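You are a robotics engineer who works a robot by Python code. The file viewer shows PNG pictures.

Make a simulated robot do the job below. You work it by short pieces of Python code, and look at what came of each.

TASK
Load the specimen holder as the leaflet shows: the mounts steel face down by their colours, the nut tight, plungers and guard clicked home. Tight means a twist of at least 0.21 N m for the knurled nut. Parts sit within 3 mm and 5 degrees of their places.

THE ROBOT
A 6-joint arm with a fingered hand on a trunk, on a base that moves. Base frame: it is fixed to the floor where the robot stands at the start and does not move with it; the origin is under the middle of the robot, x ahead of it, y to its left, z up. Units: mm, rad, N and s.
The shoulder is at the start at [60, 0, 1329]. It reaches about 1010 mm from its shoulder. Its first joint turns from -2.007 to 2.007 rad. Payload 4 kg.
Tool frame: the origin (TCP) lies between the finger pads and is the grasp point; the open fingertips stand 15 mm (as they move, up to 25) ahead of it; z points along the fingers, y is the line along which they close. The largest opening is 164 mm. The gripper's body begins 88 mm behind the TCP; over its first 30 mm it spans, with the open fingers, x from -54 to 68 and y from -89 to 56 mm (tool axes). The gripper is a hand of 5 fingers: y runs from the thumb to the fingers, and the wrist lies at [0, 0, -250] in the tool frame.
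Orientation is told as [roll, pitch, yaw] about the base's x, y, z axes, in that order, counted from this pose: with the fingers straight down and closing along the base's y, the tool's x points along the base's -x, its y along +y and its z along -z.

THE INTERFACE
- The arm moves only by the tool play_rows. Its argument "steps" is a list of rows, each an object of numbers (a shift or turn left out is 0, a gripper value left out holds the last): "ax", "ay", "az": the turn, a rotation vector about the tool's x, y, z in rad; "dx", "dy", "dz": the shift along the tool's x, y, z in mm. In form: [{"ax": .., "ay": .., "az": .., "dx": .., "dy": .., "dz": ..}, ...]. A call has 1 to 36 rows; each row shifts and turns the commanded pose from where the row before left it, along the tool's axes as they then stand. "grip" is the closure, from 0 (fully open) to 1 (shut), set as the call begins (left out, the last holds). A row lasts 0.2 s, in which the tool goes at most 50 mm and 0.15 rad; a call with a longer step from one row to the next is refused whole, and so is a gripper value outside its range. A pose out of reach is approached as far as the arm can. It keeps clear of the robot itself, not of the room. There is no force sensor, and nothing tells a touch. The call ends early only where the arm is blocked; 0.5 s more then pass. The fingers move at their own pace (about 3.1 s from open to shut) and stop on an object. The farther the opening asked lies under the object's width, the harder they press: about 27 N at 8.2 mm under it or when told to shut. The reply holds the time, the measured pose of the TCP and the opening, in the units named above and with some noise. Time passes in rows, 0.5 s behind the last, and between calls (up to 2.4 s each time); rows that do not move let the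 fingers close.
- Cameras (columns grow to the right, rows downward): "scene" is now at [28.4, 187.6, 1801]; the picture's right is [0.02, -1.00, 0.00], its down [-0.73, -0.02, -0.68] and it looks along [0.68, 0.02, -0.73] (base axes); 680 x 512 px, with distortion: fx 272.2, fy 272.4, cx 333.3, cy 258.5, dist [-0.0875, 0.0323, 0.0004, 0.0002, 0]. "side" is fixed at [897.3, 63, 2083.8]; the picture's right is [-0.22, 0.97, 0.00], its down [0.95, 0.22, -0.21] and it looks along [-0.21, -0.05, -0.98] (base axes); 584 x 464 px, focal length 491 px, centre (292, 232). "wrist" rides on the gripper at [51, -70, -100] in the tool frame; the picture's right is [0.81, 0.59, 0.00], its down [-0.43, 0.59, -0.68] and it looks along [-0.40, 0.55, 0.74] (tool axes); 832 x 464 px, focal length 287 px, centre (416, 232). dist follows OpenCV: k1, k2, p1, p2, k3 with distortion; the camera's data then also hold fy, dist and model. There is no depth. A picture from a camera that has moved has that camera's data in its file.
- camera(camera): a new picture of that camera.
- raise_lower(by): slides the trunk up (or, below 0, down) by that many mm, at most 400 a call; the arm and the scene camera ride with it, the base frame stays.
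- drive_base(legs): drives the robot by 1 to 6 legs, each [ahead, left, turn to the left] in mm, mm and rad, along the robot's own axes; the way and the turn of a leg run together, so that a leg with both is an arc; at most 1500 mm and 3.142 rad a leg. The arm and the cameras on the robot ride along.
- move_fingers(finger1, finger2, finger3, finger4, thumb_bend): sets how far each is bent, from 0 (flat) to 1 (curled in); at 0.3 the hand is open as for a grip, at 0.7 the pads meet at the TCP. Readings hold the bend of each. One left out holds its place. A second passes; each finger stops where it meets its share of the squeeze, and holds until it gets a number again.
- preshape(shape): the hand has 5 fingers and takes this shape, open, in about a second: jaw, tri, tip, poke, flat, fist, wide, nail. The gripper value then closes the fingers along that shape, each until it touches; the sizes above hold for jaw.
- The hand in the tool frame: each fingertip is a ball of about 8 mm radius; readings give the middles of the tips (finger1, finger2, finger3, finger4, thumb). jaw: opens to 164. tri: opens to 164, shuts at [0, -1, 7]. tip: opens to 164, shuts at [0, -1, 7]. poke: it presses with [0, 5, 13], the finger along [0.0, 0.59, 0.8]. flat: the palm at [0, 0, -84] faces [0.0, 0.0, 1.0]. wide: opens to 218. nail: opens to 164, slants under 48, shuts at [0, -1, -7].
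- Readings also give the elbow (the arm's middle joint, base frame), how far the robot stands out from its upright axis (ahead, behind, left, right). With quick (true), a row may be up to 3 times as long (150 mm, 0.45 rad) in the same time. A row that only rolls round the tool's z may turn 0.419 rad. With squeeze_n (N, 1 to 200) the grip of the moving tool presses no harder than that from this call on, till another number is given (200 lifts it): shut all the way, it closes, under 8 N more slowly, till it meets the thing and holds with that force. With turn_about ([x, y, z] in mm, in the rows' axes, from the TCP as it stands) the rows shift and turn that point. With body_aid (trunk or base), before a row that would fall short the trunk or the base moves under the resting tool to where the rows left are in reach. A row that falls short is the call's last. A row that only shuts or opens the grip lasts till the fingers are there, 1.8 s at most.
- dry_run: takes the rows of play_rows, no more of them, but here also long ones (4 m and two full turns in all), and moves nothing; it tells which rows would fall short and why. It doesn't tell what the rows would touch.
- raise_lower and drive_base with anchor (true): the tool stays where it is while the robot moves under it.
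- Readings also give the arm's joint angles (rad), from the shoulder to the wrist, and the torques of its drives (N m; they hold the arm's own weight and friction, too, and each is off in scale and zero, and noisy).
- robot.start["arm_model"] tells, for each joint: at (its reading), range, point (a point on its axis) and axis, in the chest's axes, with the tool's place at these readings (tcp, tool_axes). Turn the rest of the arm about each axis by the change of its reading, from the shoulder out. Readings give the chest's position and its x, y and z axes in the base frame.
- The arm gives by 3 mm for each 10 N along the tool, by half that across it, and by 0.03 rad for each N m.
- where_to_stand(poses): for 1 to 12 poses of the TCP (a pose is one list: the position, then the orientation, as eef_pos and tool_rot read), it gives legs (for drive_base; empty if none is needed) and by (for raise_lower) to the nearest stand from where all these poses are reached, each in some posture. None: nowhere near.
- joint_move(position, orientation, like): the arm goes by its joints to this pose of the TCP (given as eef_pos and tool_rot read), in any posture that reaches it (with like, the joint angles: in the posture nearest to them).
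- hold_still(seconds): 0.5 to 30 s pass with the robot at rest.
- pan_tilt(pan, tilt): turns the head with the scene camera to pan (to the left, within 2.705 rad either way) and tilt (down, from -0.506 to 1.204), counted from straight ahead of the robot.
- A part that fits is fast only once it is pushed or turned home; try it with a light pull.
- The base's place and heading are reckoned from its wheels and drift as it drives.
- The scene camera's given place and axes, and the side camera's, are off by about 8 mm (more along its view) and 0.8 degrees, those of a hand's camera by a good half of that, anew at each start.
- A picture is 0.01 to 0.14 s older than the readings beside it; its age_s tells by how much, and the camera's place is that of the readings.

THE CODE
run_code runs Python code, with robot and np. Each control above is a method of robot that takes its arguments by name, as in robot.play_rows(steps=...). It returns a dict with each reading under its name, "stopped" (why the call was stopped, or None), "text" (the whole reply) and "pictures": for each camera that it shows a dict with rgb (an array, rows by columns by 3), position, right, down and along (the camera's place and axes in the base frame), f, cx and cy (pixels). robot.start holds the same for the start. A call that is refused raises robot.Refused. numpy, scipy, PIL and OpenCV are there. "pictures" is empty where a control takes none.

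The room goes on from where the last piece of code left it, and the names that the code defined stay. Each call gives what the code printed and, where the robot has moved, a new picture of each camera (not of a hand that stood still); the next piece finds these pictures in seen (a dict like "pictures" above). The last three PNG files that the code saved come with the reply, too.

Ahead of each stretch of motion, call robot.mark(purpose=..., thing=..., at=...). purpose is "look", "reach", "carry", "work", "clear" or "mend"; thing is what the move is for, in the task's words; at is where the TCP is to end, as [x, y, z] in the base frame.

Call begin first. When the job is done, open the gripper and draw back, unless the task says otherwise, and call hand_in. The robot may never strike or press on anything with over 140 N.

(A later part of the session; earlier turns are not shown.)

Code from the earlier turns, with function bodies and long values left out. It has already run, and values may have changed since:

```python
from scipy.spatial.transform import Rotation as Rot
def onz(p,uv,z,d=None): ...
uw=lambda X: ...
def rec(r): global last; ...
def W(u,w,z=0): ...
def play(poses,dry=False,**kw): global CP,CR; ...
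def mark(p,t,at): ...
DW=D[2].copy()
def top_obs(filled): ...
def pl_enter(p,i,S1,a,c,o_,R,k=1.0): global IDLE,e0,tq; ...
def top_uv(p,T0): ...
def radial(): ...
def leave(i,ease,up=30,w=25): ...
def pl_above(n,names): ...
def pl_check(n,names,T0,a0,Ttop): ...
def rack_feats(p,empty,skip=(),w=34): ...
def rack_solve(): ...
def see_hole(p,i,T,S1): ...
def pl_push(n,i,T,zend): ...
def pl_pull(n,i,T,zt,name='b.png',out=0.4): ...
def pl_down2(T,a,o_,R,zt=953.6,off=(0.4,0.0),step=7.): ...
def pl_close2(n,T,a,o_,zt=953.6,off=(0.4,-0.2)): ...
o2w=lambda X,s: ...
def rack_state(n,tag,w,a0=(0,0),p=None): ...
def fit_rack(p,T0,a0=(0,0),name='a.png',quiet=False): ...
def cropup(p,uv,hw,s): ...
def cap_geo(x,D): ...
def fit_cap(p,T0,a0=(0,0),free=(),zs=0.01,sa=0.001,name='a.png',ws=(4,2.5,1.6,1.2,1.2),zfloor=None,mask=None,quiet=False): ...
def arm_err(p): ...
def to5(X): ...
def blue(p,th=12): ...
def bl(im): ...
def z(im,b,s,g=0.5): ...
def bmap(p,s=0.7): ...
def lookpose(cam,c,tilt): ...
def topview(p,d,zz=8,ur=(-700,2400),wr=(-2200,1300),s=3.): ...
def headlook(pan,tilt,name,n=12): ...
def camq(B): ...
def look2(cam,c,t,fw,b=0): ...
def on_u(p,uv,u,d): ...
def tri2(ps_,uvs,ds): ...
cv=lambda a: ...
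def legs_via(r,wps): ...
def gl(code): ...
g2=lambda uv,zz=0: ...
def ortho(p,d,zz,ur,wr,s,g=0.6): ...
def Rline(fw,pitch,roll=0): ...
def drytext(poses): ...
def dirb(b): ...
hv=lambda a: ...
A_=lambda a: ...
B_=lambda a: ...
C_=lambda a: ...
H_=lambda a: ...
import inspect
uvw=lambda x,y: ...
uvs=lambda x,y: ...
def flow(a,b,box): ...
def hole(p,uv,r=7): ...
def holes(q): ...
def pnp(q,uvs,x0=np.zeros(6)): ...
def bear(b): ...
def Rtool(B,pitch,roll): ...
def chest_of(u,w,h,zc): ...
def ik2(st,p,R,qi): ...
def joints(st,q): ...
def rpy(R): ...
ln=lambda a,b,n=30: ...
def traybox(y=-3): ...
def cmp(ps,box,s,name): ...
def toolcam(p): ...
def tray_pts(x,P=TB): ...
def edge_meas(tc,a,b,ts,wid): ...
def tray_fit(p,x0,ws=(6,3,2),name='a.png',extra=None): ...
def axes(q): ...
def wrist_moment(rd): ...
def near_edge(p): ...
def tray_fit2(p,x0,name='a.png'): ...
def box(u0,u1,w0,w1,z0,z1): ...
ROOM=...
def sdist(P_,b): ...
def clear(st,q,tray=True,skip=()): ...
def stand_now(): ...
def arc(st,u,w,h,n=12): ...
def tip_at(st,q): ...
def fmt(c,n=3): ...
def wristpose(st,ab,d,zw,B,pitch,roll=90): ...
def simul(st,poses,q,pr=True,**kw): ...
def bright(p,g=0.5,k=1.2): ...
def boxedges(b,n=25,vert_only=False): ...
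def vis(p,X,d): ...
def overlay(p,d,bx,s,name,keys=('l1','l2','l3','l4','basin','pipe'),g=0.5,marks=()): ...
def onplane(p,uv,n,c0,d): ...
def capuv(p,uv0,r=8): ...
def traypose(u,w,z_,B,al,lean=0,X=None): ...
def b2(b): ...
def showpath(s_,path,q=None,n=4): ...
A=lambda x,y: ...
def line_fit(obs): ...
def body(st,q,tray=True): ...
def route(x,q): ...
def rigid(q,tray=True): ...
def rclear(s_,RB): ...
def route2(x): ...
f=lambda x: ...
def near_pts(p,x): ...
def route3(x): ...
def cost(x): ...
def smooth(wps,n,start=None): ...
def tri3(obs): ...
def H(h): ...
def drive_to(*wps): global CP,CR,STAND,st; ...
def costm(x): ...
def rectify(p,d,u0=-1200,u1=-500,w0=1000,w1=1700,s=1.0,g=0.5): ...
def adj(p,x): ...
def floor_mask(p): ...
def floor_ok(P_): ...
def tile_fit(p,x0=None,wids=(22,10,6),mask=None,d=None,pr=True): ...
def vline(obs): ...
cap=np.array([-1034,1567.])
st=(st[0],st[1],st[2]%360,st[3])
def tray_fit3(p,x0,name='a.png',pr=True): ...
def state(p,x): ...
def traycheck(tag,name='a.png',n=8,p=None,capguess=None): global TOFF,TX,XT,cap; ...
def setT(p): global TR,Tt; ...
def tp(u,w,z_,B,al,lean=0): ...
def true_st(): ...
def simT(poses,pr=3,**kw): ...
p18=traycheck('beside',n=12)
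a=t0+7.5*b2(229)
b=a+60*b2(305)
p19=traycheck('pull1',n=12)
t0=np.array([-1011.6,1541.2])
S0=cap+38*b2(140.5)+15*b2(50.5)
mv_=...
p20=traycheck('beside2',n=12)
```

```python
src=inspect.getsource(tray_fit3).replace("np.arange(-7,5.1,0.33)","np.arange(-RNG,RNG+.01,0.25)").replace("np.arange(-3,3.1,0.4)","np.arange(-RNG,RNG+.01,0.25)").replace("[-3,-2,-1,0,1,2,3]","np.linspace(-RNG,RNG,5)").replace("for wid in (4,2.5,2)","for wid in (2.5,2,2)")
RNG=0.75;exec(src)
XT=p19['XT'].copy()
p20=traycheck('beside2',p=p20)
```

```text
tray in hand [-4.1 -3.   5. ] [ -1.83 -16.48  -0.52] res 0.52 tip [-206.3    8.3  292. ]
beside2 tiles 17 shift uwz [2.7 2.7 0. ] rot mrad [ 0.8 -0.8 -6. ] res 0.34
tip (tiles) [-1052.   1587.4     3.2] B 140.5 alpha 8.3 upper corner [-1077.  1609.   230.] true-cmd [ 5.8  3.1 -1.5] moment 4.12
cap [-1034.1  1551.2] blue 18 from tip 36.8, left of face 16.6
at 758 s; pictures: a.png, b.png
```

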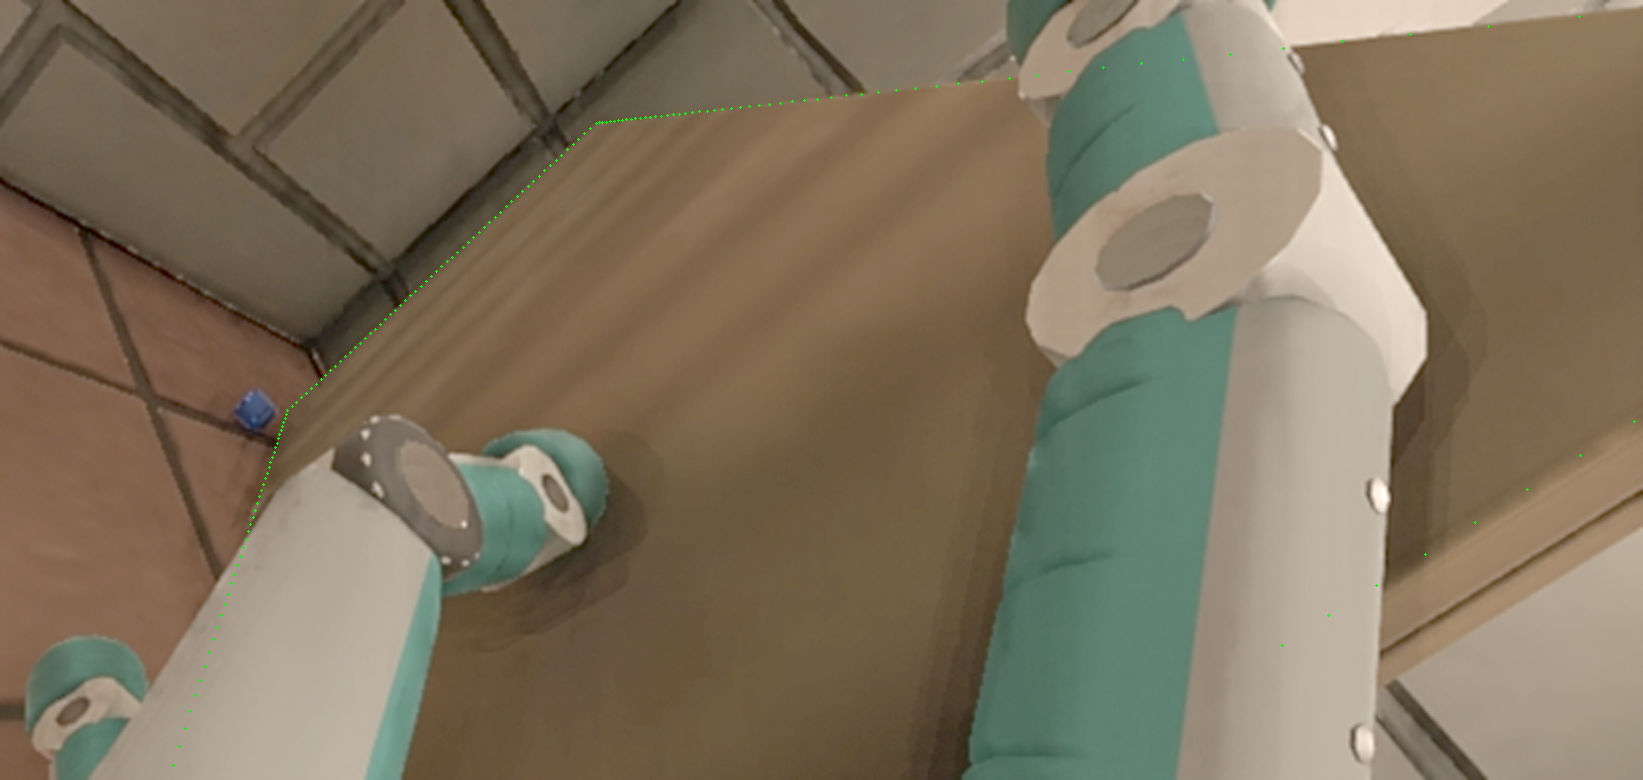

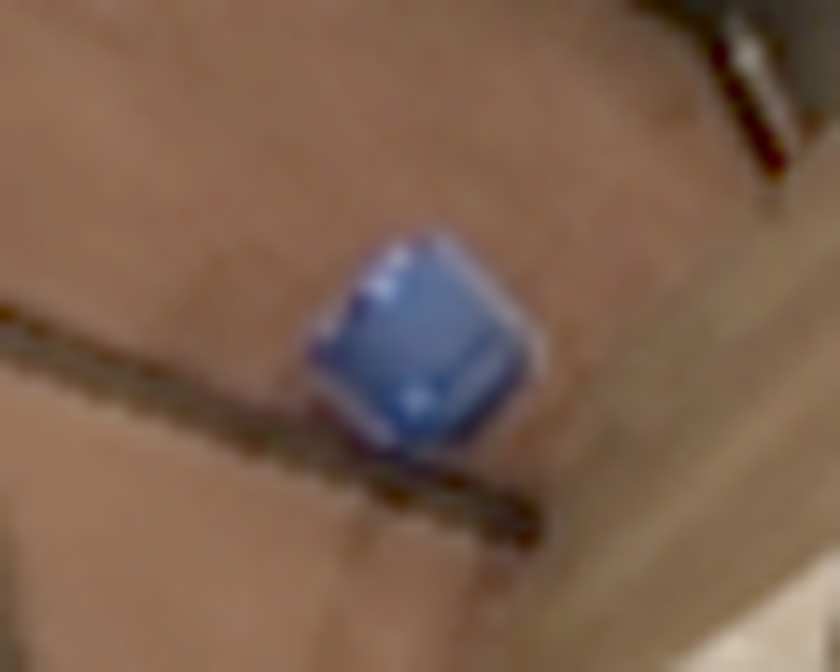

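```python
setT(p20);t0=np.array([-1052.,1587.4])
a=t0+10*b2(232);b=a+75*b2(268)
mv_=smooth([tp(*a,3.8,141.5,8),tp(*b,3.8,147,7)],13);simT(mv_,pr=3)
mark('mend','guard under the sink',mv_[-1][0])
r=play(mv_)
p21=traycheck('pull2',n=12)
```

```text
0 [-1053.  1586.     3.] [ 24.  99.  33. -22. -53. 107.]  tray-l4 21 base-rearh 24 tray-wallw 28
3 [-1063.  1572.     4.] [ 24. 100.  33. -24. -55. 108.]  base-rearh 24 tray-l4 33 tray-wallu 42
6 [-1069.  1545.     4.] [ 24.  97.  39. -26. -59. 108.]  base-rearh 24 tray-wallu 35 base-left 45
9 [-1065.  1517.     4.] [ 24.  94.  48. -27. -64. 107.]  base-rearh 24 tray-wallu 40 elbow-l1 41
12 [-1061.  1505.     4.] [ 25.  92.  52. -27. -67. 106.]  base-rearh 24 elbow-l1 39 tray-wallu 45
worst (21.042308137058217, 'tray', 'l4')
t 761.1 cmd [-1307.83   828.56   158.63] err [ 1.03  0.44 -0.93] rot err mrad [-2.37 -2.15  1.01] w 5.6
pull2 251 cam in cmd [  51.08  -68.73 -102.1 ] rot [ 2.25 -4.15  3.52]
tray in hand [-4.2 -2.7  5.6] [ -1.83 -16.88  -0.63] res 0.55 tip [-208.3    8.8  291.2]
pull2 tiles 18 shift uwz [2.8 3.2 1.2] rot mrad [-3.7  1.5 -9.4] res 0.31
tip (tiles) [-1058.2  1505.3     1.2] B 147.1 alpha 7.4 upper corner [-1083.  1522.   228.] true-cmd [ 7.2  3.7 -1.6] moment 3.9
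cap [-1062.6  1497.4] blue 17 from tip 0.6, left of face 9.0
at 761 s; pictures: scene, wrist, side, a.png, b.png
```

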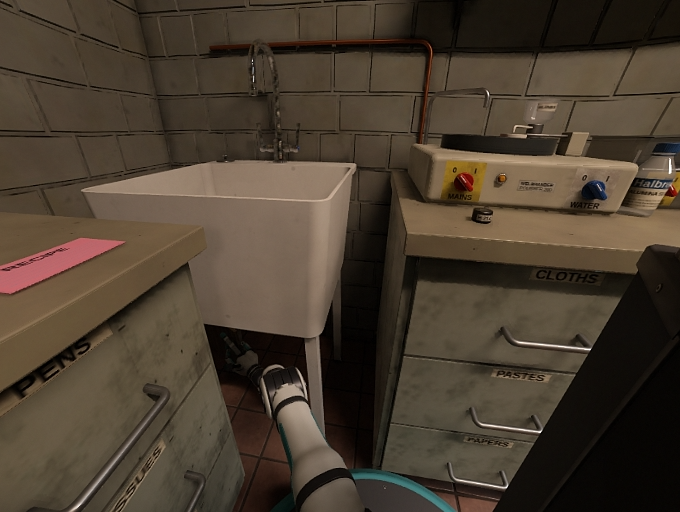

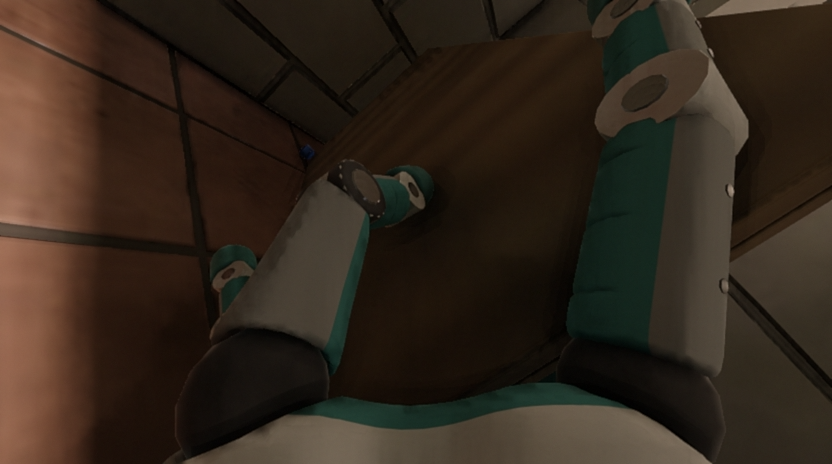

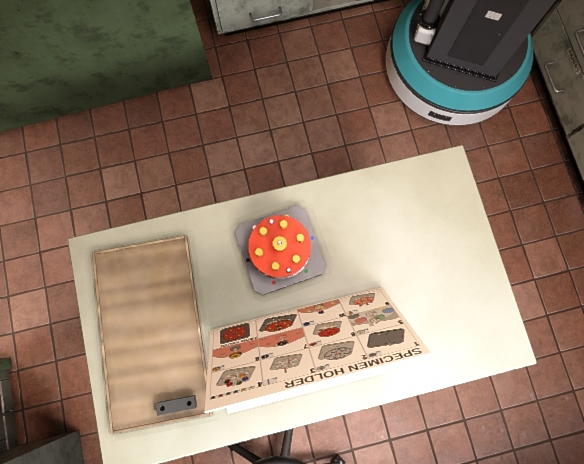

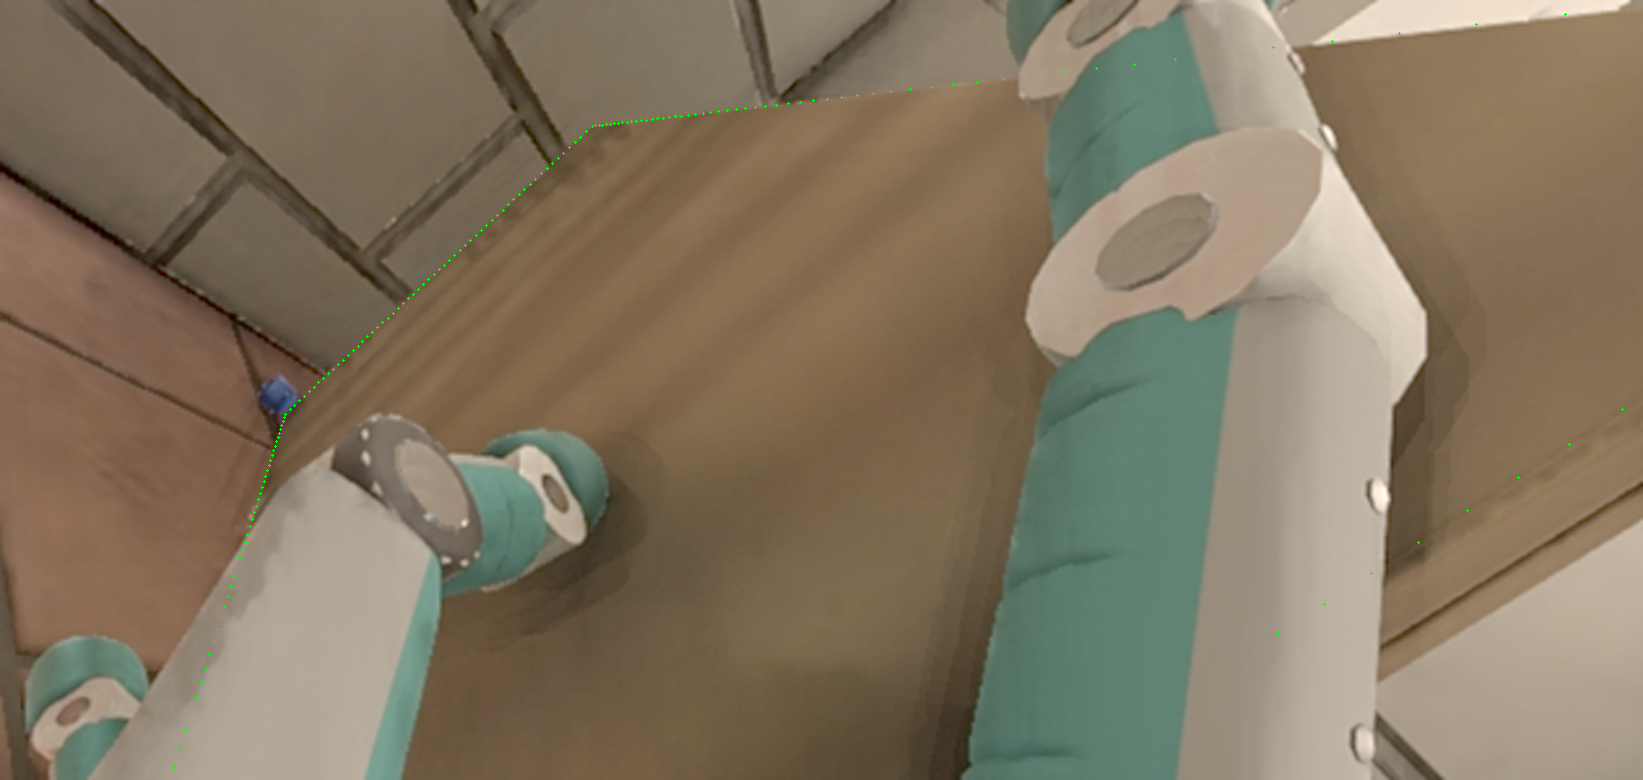

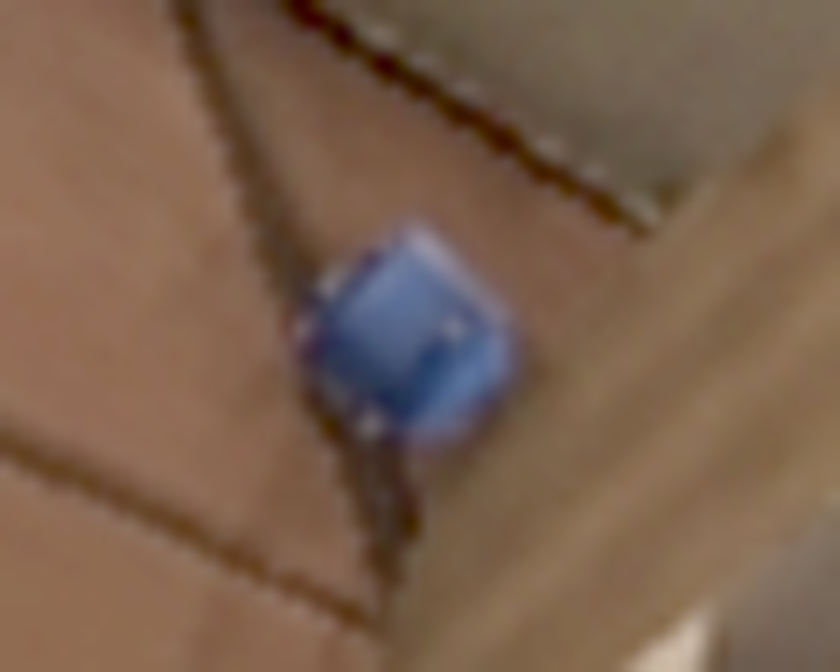

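```python
setT(p21);t0=np.array([-1058.2,1505.3])
S0=cap+30*b2(149)+13*b2(59);print(S0)
m1=smooth([tp(*(t0+4*b2(57)+4*b2(147)),7,147.3,7.6),tp(*S0,4.5,149,8.5)],6)
m2=smooth([tp(-1089,1500,4,152,8),tp(-1097,1448,4,157,7)],13,start=m1[-1])
simT(m1+m2,pr=2)
```

```text
[-1081.59  1524.03]
0 [-1058.  1507.     3.] [ 25.  92.  52. -27. -66. 107.]  base-rearh 27 elbow-l1 35 fore0-l1 40
2 [-1064.  1516.     7.] [ 25.  93.  48. -29. -64. 109.]  base-rearh 27 elbow-l1 32 fore0-l1 37
4 [-1079.  1523.     5.] [ 25.  97.  39. -32. -59. 112.]  tray-wallu 21 base-rearh 27 elbow-l1 34
6 [-1082.  1523.     4.] [ 25.  97.  37. -32. -58. 113.]  tray-wallu 18 base-rearh 27 elbow-l1 35
8 [-1085.  1515.     4.] [ 25.  98.  37. -34. -59. 114.]  tray-wallu 15 base-rearh 27 elbow-l1 34
10 [-1089.  1500.     4.] [ 26.  98.  37. -36. -61. 115.]  tray-wallu 11 base-rearh 27 elbow-l1 32
12 [-1093.  1482.     4.] [ 26.  98.  38. -37. -63. 116.]  tray-wallu 8 base-rearh 27 fore0-l1 30
14 [-1095.  1465.     4.] [ 26.  97.  40. -39. -65. 116.]  tray-wallu 6 base-rearh 27 fore0-l1 28
16 [-1097.  1452.     4.] [ 26.  97.  42. -40. -66. 116.]  tray-wallu 5 fore0-l1 27 base-rearh 27
18 [-1097.  1448.     4.] [ 26.  96.  42. -40. -67. 116.]  tray-wallu 5 elbow-l1 27 fore0-l1 27
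worst (5.762938488461032, 'tray', 'wallu')
at 761 s; pictures: none, as the robot has not moved
```

```python
m1=smooth([tp(*(t0+4*b2(57)+4*b2(147)),7,147.3,7.6,1),tp(*S0,5,149,8.5,3)],6)
m2=smooth([tp(-1089,1500,4.7,152,8,4),tp(-1096,1448,4.7,157,7,4)],13,start=m1[-1])
simT(m1+m2,pr=6)
mark('mend','guard under the sink',m2[-1][0])
r=play(m1+m2)
p22=traycheck('pull3',n=12)
```

```text
0 [-1058.  1507.     3.] [ 25.  92.  52. -27. -66. 107.]  base-rearh 27 elbow-l1 35 fore0-l1 40
6 [-1082.  1523.     5.] [ 25.  98.  37. -32. -58. 116.]  tray-wallu 24 base-rearh 27 elbow-l1 34
12 [-1092.  1482.     5.] [ 26.  98.  37. -37. -62. 120.]  tray-wallu 16 base-rearh 27 fore0-l1 28
18 [-1096.  1448.     5.] [ 27.  97.  42. -39. -66. 120.]  tray-wallu 13 fore0-l1 25 elbow-l1 26
worst (13.101523304006378, 'tray', 'wallu')
t 765.2 cmd [-1314.59   823.72   159.61] err [-0.91  0.88 -0.31] rot err mrad [-1.05 -6.14 -1.2 ] w 5.6
pull3 252 cam in cmd [ 52.1  -69.23 -99.74] rot [-1.25 -9.2   1.45]
tray in hand [-6.  -2.6  5.3] [ -2.43 -16.54  -1.61] res 0.71 tip [-208.3   14.8  291.8]
pull3 tiles 15 shift uwz [2.6 1.9 0.7] rot mrad [ -2.4   0.7 -11.1] res 0.42
tip (tiles) [-1094.4  1455.4     3.1] B 155.9 alpha 7.0 upper corner [-1115.  1477.   230.] true-cmd [ 6.8  5.6 -2.6] moment 3.92
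cap [-1081.3  1439.2] blue 22 from tip 18.6, left of face 9.5
at 765 s; pictures: scene, wrist, side, a.png, b.png
```

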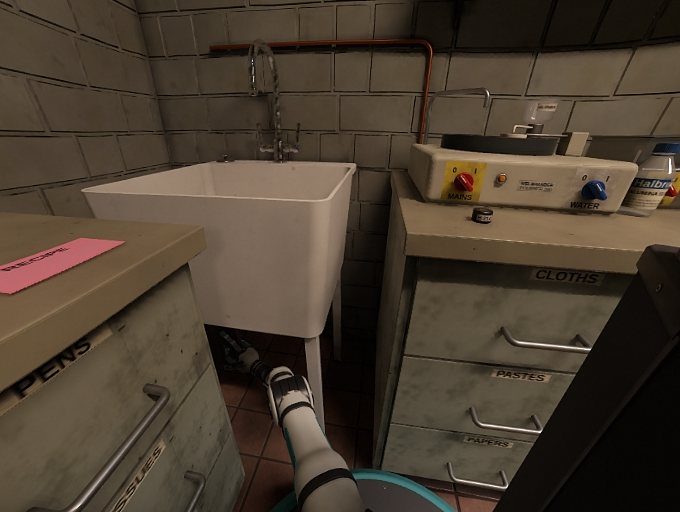

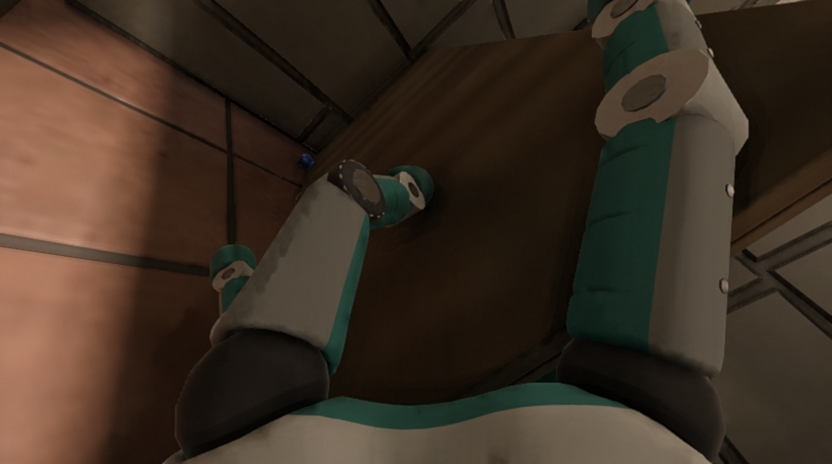

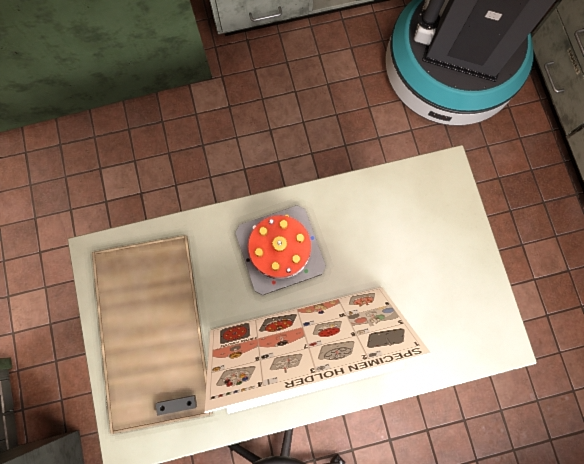

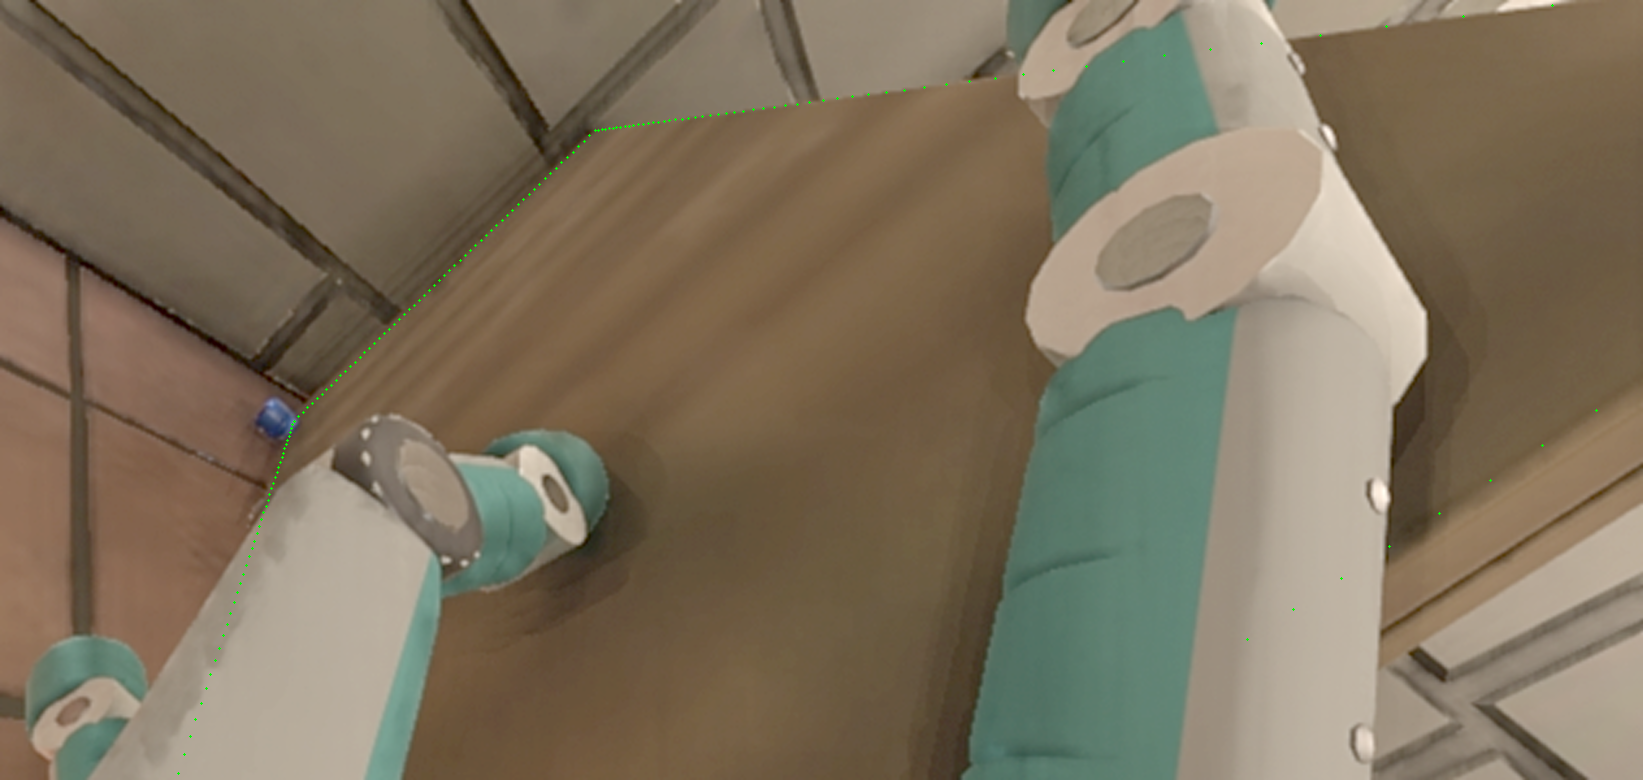

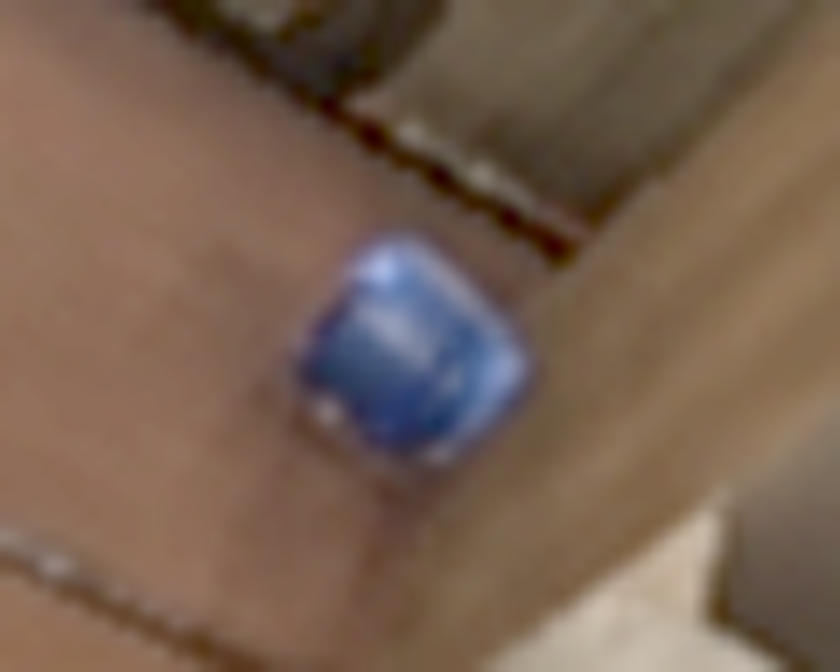

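```python
setT(p22)
m2=smooth([tp(-1100,1405,4.5,161.5,6.5,3),tp(-1104,1350,4.5,166,6.2,2),tp(-1104,1300,4.5,169.5,6.2,2)],18)
simT(m2,pr=2)
```

```text
0 [-1095.  1454.     3.] [ 27.  96.  43. -39. -66. 120.]  tray-wallu 12 base-rearh 20 elbow-l1 28
2 [-1096.  1445.     3.] [ 27.  96.  43. -41. -67. 120.]  tray-wallu 11 base-rearh 20 fore0-l1 27
4 [-1098.  1427.     4.] [ 28.  96.  43. -43. -69. 121.]  tray-wallu 9 base-rearh 20 fore0-l1 24
6 [-1100.  1404.     5.] [ 28.  95.  45. -45. -71. 122.]  tray-wallu 7 base-rearh 20 fore0-l1 21
8 [-1102.  1379.     4.] [ 28.  95.  47. -47. -73. 122.]  tray-wallu 4 fore0-l1 20 base-rearh 20
10 [-1104.  1353.     4.] [ 28.  93.  50. -48. -75. 121.]  tray-wallu 1 base-rearh 20 elbow-l1 21
12 [-1104.  1329.     5.] [ 28.  92.  53. -50. -77. 120.]  tray-wallu 0 base-rearh 20 elbow-l1 20
14 [-1104.  1311.     5.] [ 28.  91.  55. -50. -78. 119.]  tray-wallu 0 elbow-l1 20 base-rearh 20
16 [-1104.  1301.     5.] [ 28.  91.  56. -51. -79. 119.]  tray-wallu 0 elbow-l1 20 base-rearh 20
17 [-1104.  1300.     5.] [ 28.  91.  56. -51. -79. 119.]  tray-wallu 0 elbow-l1 20 base-rearh 20
worst (0.5519210945335544, 'tray', 'wallu')
at 765 s; pictures: none, as the robot has not moved
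```

```python
m2=smooth([tp(-1097,1420,4.5,160,6.6,3),tp(-1099,1385,4.5,163,6.4,3)],11)
simT(m2,pr=5)
mark('mend','guard under the sink',m2[-1][0])
r=play(m2)
p23=traycheck('pull4',n=12)
```

```text
0 [-1095.  1454.     3.] [ 27.  96.  43. -40. -66. 120.]  tray-wallu 13 base-rearh 20 elbow-l1 28
5 [-1097.  1416.     5.] [ 28.  96.  44. -44. -70. 122.]  tray-wallu 10 base-rearh 20 fore0-l1 21
10 [-1099.  1385.     5.] [ 28.  94.  48. -46. -73. 121.]  tray-wallu 8 fore0-l1 20 base-rearh 20
worst (8.113024643846302, 'tray', 'wallu')
t 768.0 cmd [-1290.45   799.16   157.12] err [-1.05  1.14 -0.62] rot err mrad [ 1.45 -4.29 -5.62] w 5.6
pull4 253 cam in cmd [ 51.85 -70.35 -98.27] rot [-4.24 -8.67 -2.71]
tray in hand [-5.3 -3.3  4.6] [ -3.12 -16.71  -1.7 ] res 0.69 tip [-208.4   18.1  290.4]
pull4 tiles 16 shift uwz [3.7 5.5 0.5] rot mrad [-0.8  0.8 -1.2] res 0.1
tip (tiles) [-1098.1  1389.7     4.1] B 162.6 alpha 6.6 upper corner [-1120.  1407.   231.] true-cmd [ 4.7  7.5 -1.9] moment 3.95
cap [-1090.8  1378.7] blue 13 from tip 10.2, left of face 8.3
at 768 s; pictures: scene, wrist, side, a.png, b.png
```

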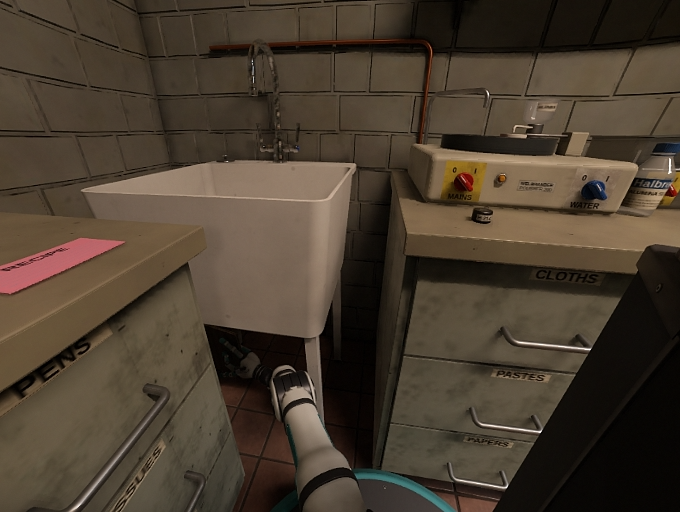

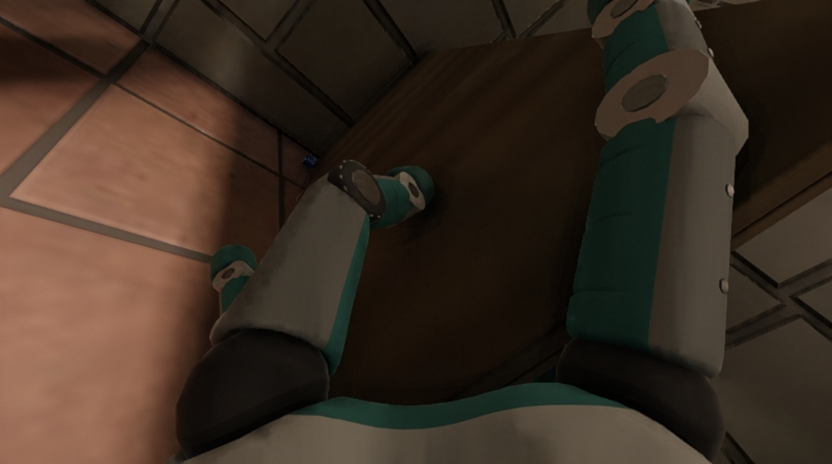

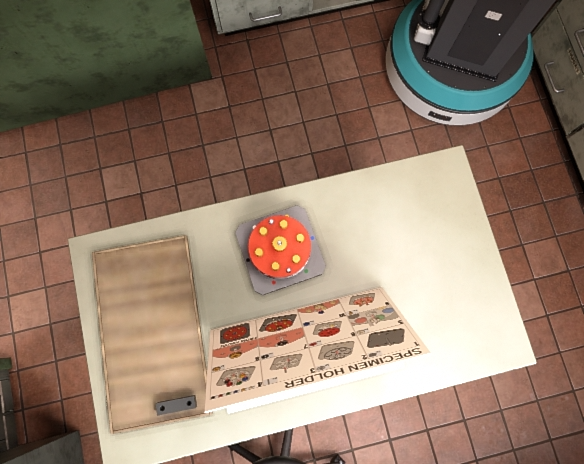

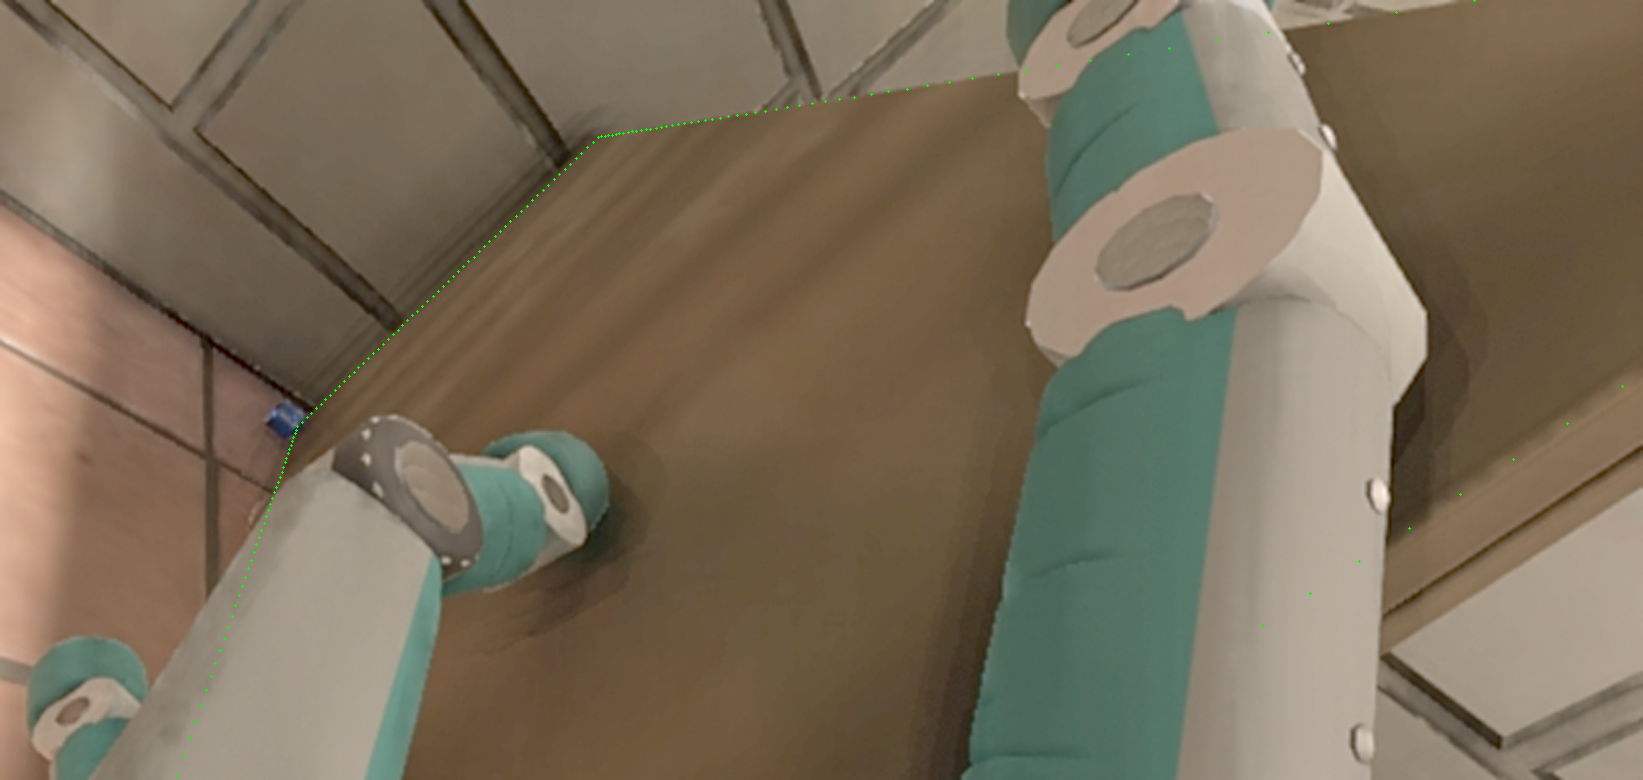

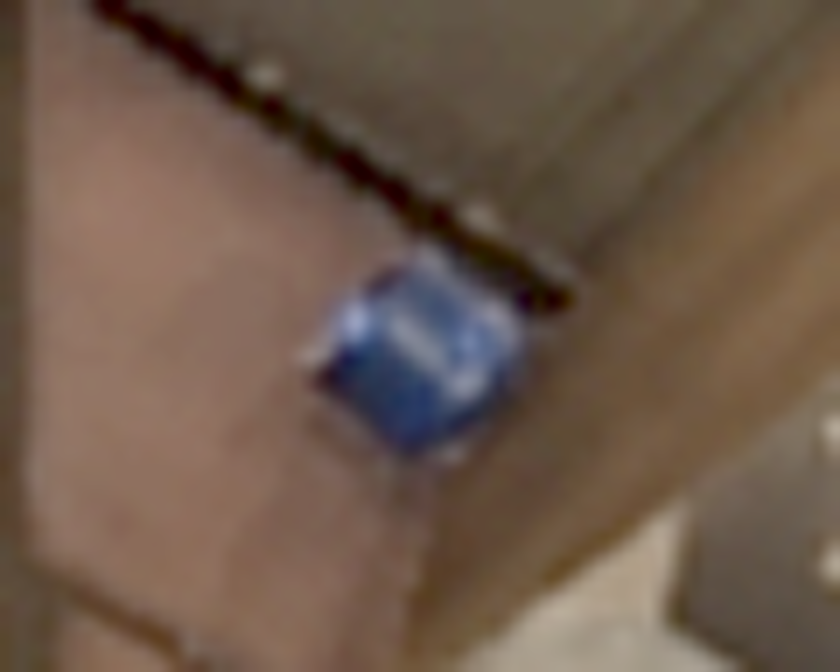

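```python
q=adj(p23,p23['tile'])
for uv in [(200+60/2.6,232/2.6),(200+205/2.6,338/2.6),(200+300/2.6,402/2.6)]: print('wall',uw(onz(q,uv,0,DW)).round(0))
# keep the odometry's heading: average the tile fits taken at this stand
def setT(p,ps=None):
    global TR,Tt
    ps=[p] if ps is None else ps
    rv=np.mean([Rot.from_matrix(state(a,a['tile'])[1]@a['CR'].T).as_rotvec() for a in ps],0);TR=Rot.from_rotvec(rv).as_matrix()
    o,R=state(p,p['tile']);tipT=o+R@tray_pts(XT)[3];Tt=tipT-TR@(p['CP']+p['CR']@tray_pts(XT)[3])
setT(p23,[p21,p22,p23]);print(np.round(true_st(),1))
def rpose_for(c,s,y,B,al,lean,z0):
    "underside corner so that the cap's centre c stands s from the far end and y off the underside, rim corner z0 high"
    R=Rtool(B,al,90+lean);zc=z0-10*R[2,1]
    l=(9-zc+s*R[2,2]-y*R[2,1])/R[2,0];off=R@np.array([l,y,-s]);t=W(*c,9)-off
    return (*uw(t)[:2],zc,B,al,lean),l
a0,l=rpose_for(cap,17,27,153,20,42,6);print(np.round(a0,1),l)
t0=np.array([-1098.1,1389.7])
m1=smooth([tp(*(t0+2*b2(73)+4*b2(-17)),30,162,8.5,5),tp(-1103,1376,34,157,14,24),tp(a0[0],a0[1],28,154,19,39),tp(*a0)],20)
simT(m1,pr=2)
```

```text
wall [-1144.  1256.     0.]
wall [-1138.  1334.     0.]
wall [-1139.  1398.     0.]
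[-182.1  661.   148.5  471.1]
[-1120.6  1362.9    12.3   153.     20.     42. ] 11.276751658224129
0 [-1098.  1390.     5.] [ 28.  94.  48. -46. -73. 122.]  tray-wallu 8 elbow-l1 17 fore0-l1 17
2 [-1096.  1390.    16.] [ 28.  91.  51. -46. -72. 122.]  tray-wallu 8 elbow-l1 15 fore0-l1 17
4 [-1094.  1391.    29.] [ 28.  86.  56. -46. -72. 122.]  tray-wallu 8 elbow-l1 14 fore0-l1 18
6 [-1094.  1388.    34.] [ 27.  83.  61. -43. -70. 124.]  elbow-basin 6 tray-wallu 9 elbow-l1 19
8 [-1098.  1382.    35.] [ 26.  79.  66. -37. -67. 128.]  elbow-basin 2 fore0-basin 9 tray-wallu 11
10 [-1103.  1376.    34.] [ 23.  76.  70. -31. -63. 132.]  fore0-basin 3 elbow-basin 5 tray-wallu 15
12 [-1112.  1369.    31.] [ 21.  73.  72. -26. -58. 137.]  fore0-basin 1 elbow-basin 14 tray-wallu 15
14 [-1119.  1364.    29.] [ 20.  72.  73. -22. -54. 140.]  fore0-basin 0 tray-wallu 9 fore-basin 14
16 [-1121.  1363.    23.] [ 19.  71.  74. -19. -52. 141.]  fore0-basin 0 tray-wallu 8 fore-basin 12
18 [-1121.  1363.    14.] [ 18.  72.  73. -18. -51. 142.]  fore0-basin 5 tray-wallu 8 fore-basin 18
19 [-1121.  1363.    12.] [ 18.  72.  73. -18. -51. 142.]  fore0-basin 5 tray-wallu 8 fore-basin 19
worst (-1.5476066200277927, 'fore0', 'basin')
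at 768 s; pictures: none, as the robot has not moved
```

```python
qn=np.array(last['joint angles'])
m0=smooth([tp(*(t0+2*b2(73)+2*b2(-17)),24,161.5,6.8,3),tp(-1097,1385,27,156,7,8)],9)
q_=simT(m0,pr=4)
stT=true_st();S2=(-122,613,149,471)
for s_ in arc(stT,*S2[:3],4): print(np.round(s_),tip_at(s_,q_).round(0),fmt(clear(s_,q_),4))
J,p_,R_=joints(S2,q_)
TPp=lambda *a:traypose(*a)
m1=smooth([TPp(-1085,1350,26,154.5,15,30),TPp(a0[0]+3,a0[1]-2,18,153,19.5,41),TPp(*a0)],14,start=(p_,R_))
q_=simul(S2,m1,q_,pr=2)
c1=cap+100*b2(29);a1,l=rpose_for(c1,17,21,146,21,34,2.5);a0b,l=rpose_for(cap,17,22,153,20,42,2.5)
m2=smooth([TPp(*a0b),TPp(*a1)],14,start=m1[-1]);q_=simul(S2,m2,q_,pr=2)
```

```text
0 [-1098.  1390.     7.] [ 28.  94.  48. -46. -73. 121.]  tray-wallu 8 elbow-l1 17 fore0-l1 18
4 [-1095.  1391.    26.] [ 27.  87.  59. -41. -74. 117.]  tray-wallu 13 base-rearh 23 elbow-l1 23
8 [-1097.  1385.    27.] [ 24.  84.  67. -32. -75. 115.]  elbow-basin 18 tray-wallu 19 base-rearh 23
worst (8.90423515311386, 'tray', 'wallu')
[-167.  649.  149.  471.] [-1084.  1371.    27.] elbow-basin 29 tray-wallu 32 base-rearh 38 elbow-l1 44
[-152.  637.  149.  471.] [-1070.  1357.    27.] elbow-basin 40 fore0-l1 42 tray-wallu 45 fore-l1 47
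[-137.  625.  149.  471.] [-1057.  1343.    27.] fore0-l1 37 fore-l1 41 elbow-basin 51 tray-wallu 59
[-122.  613.  149.  471.] [-1043.  1329.    27.] fore0-l1 35 fore-l1 38 elbow-basin 63 base-lefth 72
0 [-1044.  1329.    27.] [ 24.  84.  67. -32. -74. 116.]  fore0-l1 36 fore-l1 39 elbow-basin 63
2 [-1049.  1333.    28.] [ 23.  83.  66. -31. -72. 119.]  fore0-l1 37 fore-l1 41 tray-pipe 62
4 [-1059.  1339.    29.] [ 23.  81.  65. -29. -66. 126.]  fore0-l1 42 fore-l1 46 tray-pipe 54
6 [-1074.  1347.    28.] [ 21.  81.  62. -27. -59. 133.]  fore0-l1 52 tray-wallu 53 fore-l1 56
8 [-1093.  1352.    24.] [ 20.  81.  58. -24. -50. 139.]  tray-wallu 35 fore0-rear 59 fore0-basin 59
10 [-1111.  1358.    20.] [ 18.  82.  52. -21. -43. 144.]  tray-wallu 18 fore0-rear 47 fore-rear 51
12 [-1120.  1362.    15.] [ 18.  84.  48. -21. -38. 147.]  tray-wallu 9 fore0-rear 43 fore-rear 47
13 [-1121.  1363.    12.] [ 18.  84.  47. -21. -38. 147.]  tray-wallu 8 fore0-rear 43 fore-rear 47
worst (8.644706864976342, 'tray', 'wallu')
0 [-1120.  1364.    11.] [ 18.  85.  47. -21. -38. 147.]  tray-wallu 9 fore0-rear 44 fore-rear 48
2 [-1114.  1368.     9.] [ 18.  85.  47. -22. -38. 148.]  tray-wallu 15 tray-l4 49 fore0-rear 49
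4 [-1102.  1376.     8.] [ 19.  84.  48. -22. -39. 148.]  tray-wallu 27 tray-l4 38 fore0-rear 56
6 [-1084.  1389.     6.] [ 20.  83.  51. -22. -40. 146.]  tray-l4 26 tray-wallu 45 fore0-basin 58
8 [-1063.  1402.     5.] [ 21.  80.  55. -20. -42. 142.]  tray-l4 14 fore0-basin 48 fore-basin 54
10 [-1043.  1413.     6.] [ 21.  78.  59. -18. -43. 138.]  tray-l4 6 fore0-basin 40 fore-basin 45
12 [-1032.  1418.     7.] [ 21.  76.  62. -16. -44. 135.]  tray-l4 2 fore0-basin 35 fore-basin 39
13 [-1030.  1419.     8.] [ 21.  76.  63. -16. -44. 135.]  tray-l4 1 fore0-basin 34 fore-basin 38
worst (1.9868428698392329, 'tray', 'l4')
at 768 s; pictures: none, as the robot has not moved
```

```python
import inspect, time
print(ROOM)
p24=traycheck('t24',n=8)
print(st, true_st())
```

```text
{'rear': (array([-1125.,  -330.,     0.]), array([-548.,  930., 1400.])), 'rearh': (array([-550.,  672.,  170.]), array([-513.,  812.,  690.])), 'left': (array([-190., 1010.,    0.]), array([2000., 1700., 1400.])), 'lefth': (array([ -5., 975., 170.]), array([2000., 1015.,  690.])), 'basin': (array([-905., 1055.,  520.]), array([-330., 1545.,  650.])), 'l1': (array([-378., 1077.,    0.]), array([-348., 1107.,  520.])), 'l2': (array([-880., 1072.,    0.]), array([-850., 1102.,  520.])), 'l3': (array([-378., 1480.,    0.]), array([-348., 1510.,  520.])), 'l4': (array([-880., 1486.,    0.]), array([-850., 1517.,  520.])), 'pipe': (array([-640., 1265.,  350.]), array([-590., 1641.,  520.])), 'wallu': (array([-1500., -2000.,     0.]), array([-1132.,  2000.,  3000.])), 'wallw': (array([-2000.,  1646.,     0.]), array([2000., 2000., 3000.])), 'table': (array([ 477., -812.,    0.]), array([1032.,  195.,  907.])), 'leaflet': (array([ 760., -650.,  900.]), array([ 960., -112., 1230.])), 'assembly': (array([ 520.,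 -425.,  900.]), array([ 730., -215., 1015.])), 'door': (array([ -440., -1400.,     0.]), array([-365., -400., 2100.])), 'basin2': (array([-930., 1025.,  650.]), array([-300., 1600.,  900.])), 'rearh2': (array([-550., -330.,  170.]), array([-513.,  100.,  690.]))}
t24 254 cam in cmd [ 51.85 -70.35 -98.27] rot [-4.24 -8.67 -2.71]
tray in hand [-3.8 -3.5  5.2] [ -3.2  -17.43  -2.01] res 0.71 tip [-210.2   19.1  288.4]
t24 tiles 16 shift uwz [3.6 5.  0.4] rot mrad [-0.7  0.7 -2.3] res 0.08
tip (tiles) [-1096.2  1390.1     1.8] B 162.5 alpha 7.3 upper corner [-1121.  1407.   229.] true-cmd [ 4.8  7.5 -1.9] moment 3.95
cap [-1090.3  1378.5] blue 14 from tip 9.2, left of face 9.3
(np.float64(-178.67691542865902), np.float64(657.9421630302315), np.float64(148.91962577147942), np.float64(471.1)) (np.float64(-182.1473586616594), np.float64(660.9653597765904), np.float64(148.47612732702828), np.float64(471.1))
at 768 s; pictures: a.png, b.png
```

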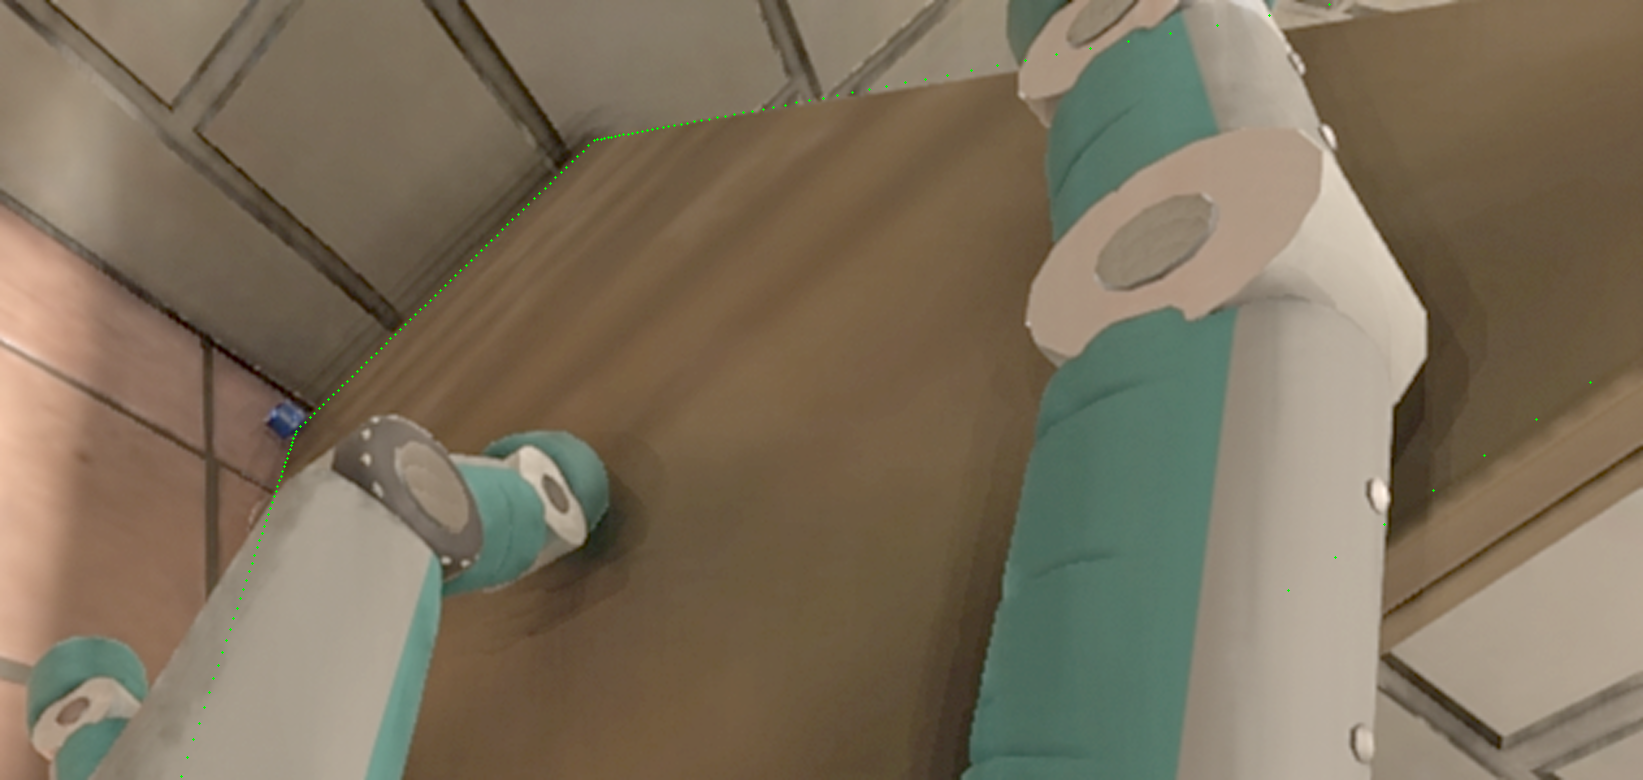

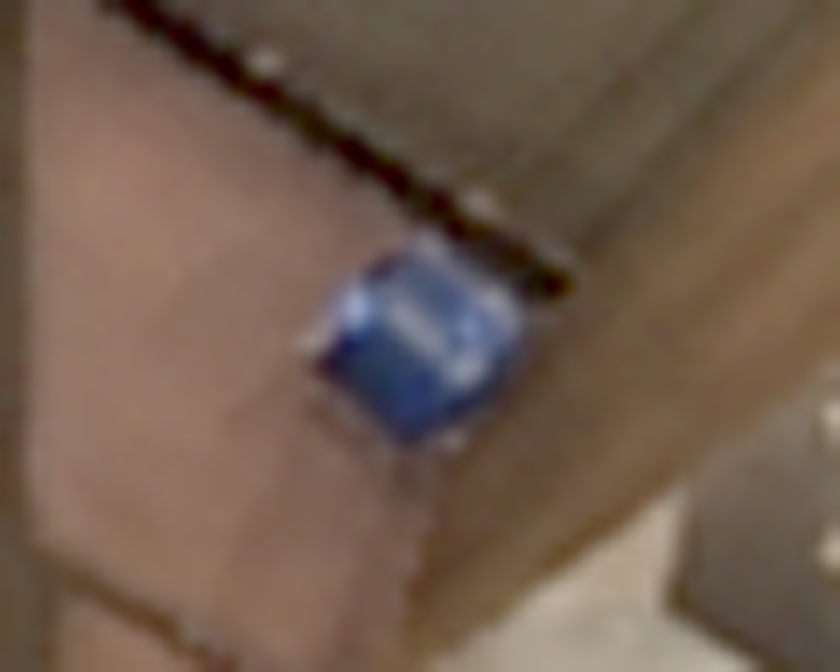

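```python
setT(p24,[p21,p22,p23,p24])
q=simT(m0)
for p_,R_ in m0[::2]:
    print(uw(TR@(p_+R_@tray_pts(XT)[3])+Tt).round(1), uw(TR@(p_+R_@tray_pts(XT)[2])+Tt).round(0))
print(legs_via(last,[(-122,613,H(149))]))
```

```text
0 [-1096.  1390.     4.] [ 28.  94.  48. -46. -73. 121.]  tray-wallu 7 elbow-l1 17 fore0-l1 18
3 [-1093.  1392.    22.] [ 27.  88.  56. -43. -73. 119.]  tray-wallu 10 elbow-l1 19 base-rearh 23
6 [-1094.  1387.    24.] [ 25.  85.  64. -35. -74. 116.]  tray-wallu 15 elbow-basin 20 base-rearh 23
8 [-1095.  1385.    25.] [ 24.  84.  67. -32. -75. 115.]  tray-wallu 17 elbow-basin 18 base-rearh 23
worst (7.500710421473968, 'tray', 'wallu')
[-1095.9  1390.2     4.5] [-1121.  1408.   231.]
[-1094.   1391.2    21. ] [-1119.  1410.   248.]
[-1092.9  1391.     23.2] [-1116.  1416.   250.]
[-1094.3  1387.1    24.3] [-1113.  1422.   250.]
[-1095.2  1385.     24.6] [-1111.  1425.   250.]
[[-71.02235091696929, 9.13338119800355, 0.0014027949214345803]]
at 768 s; pictures: none, as the robot has not moved
```

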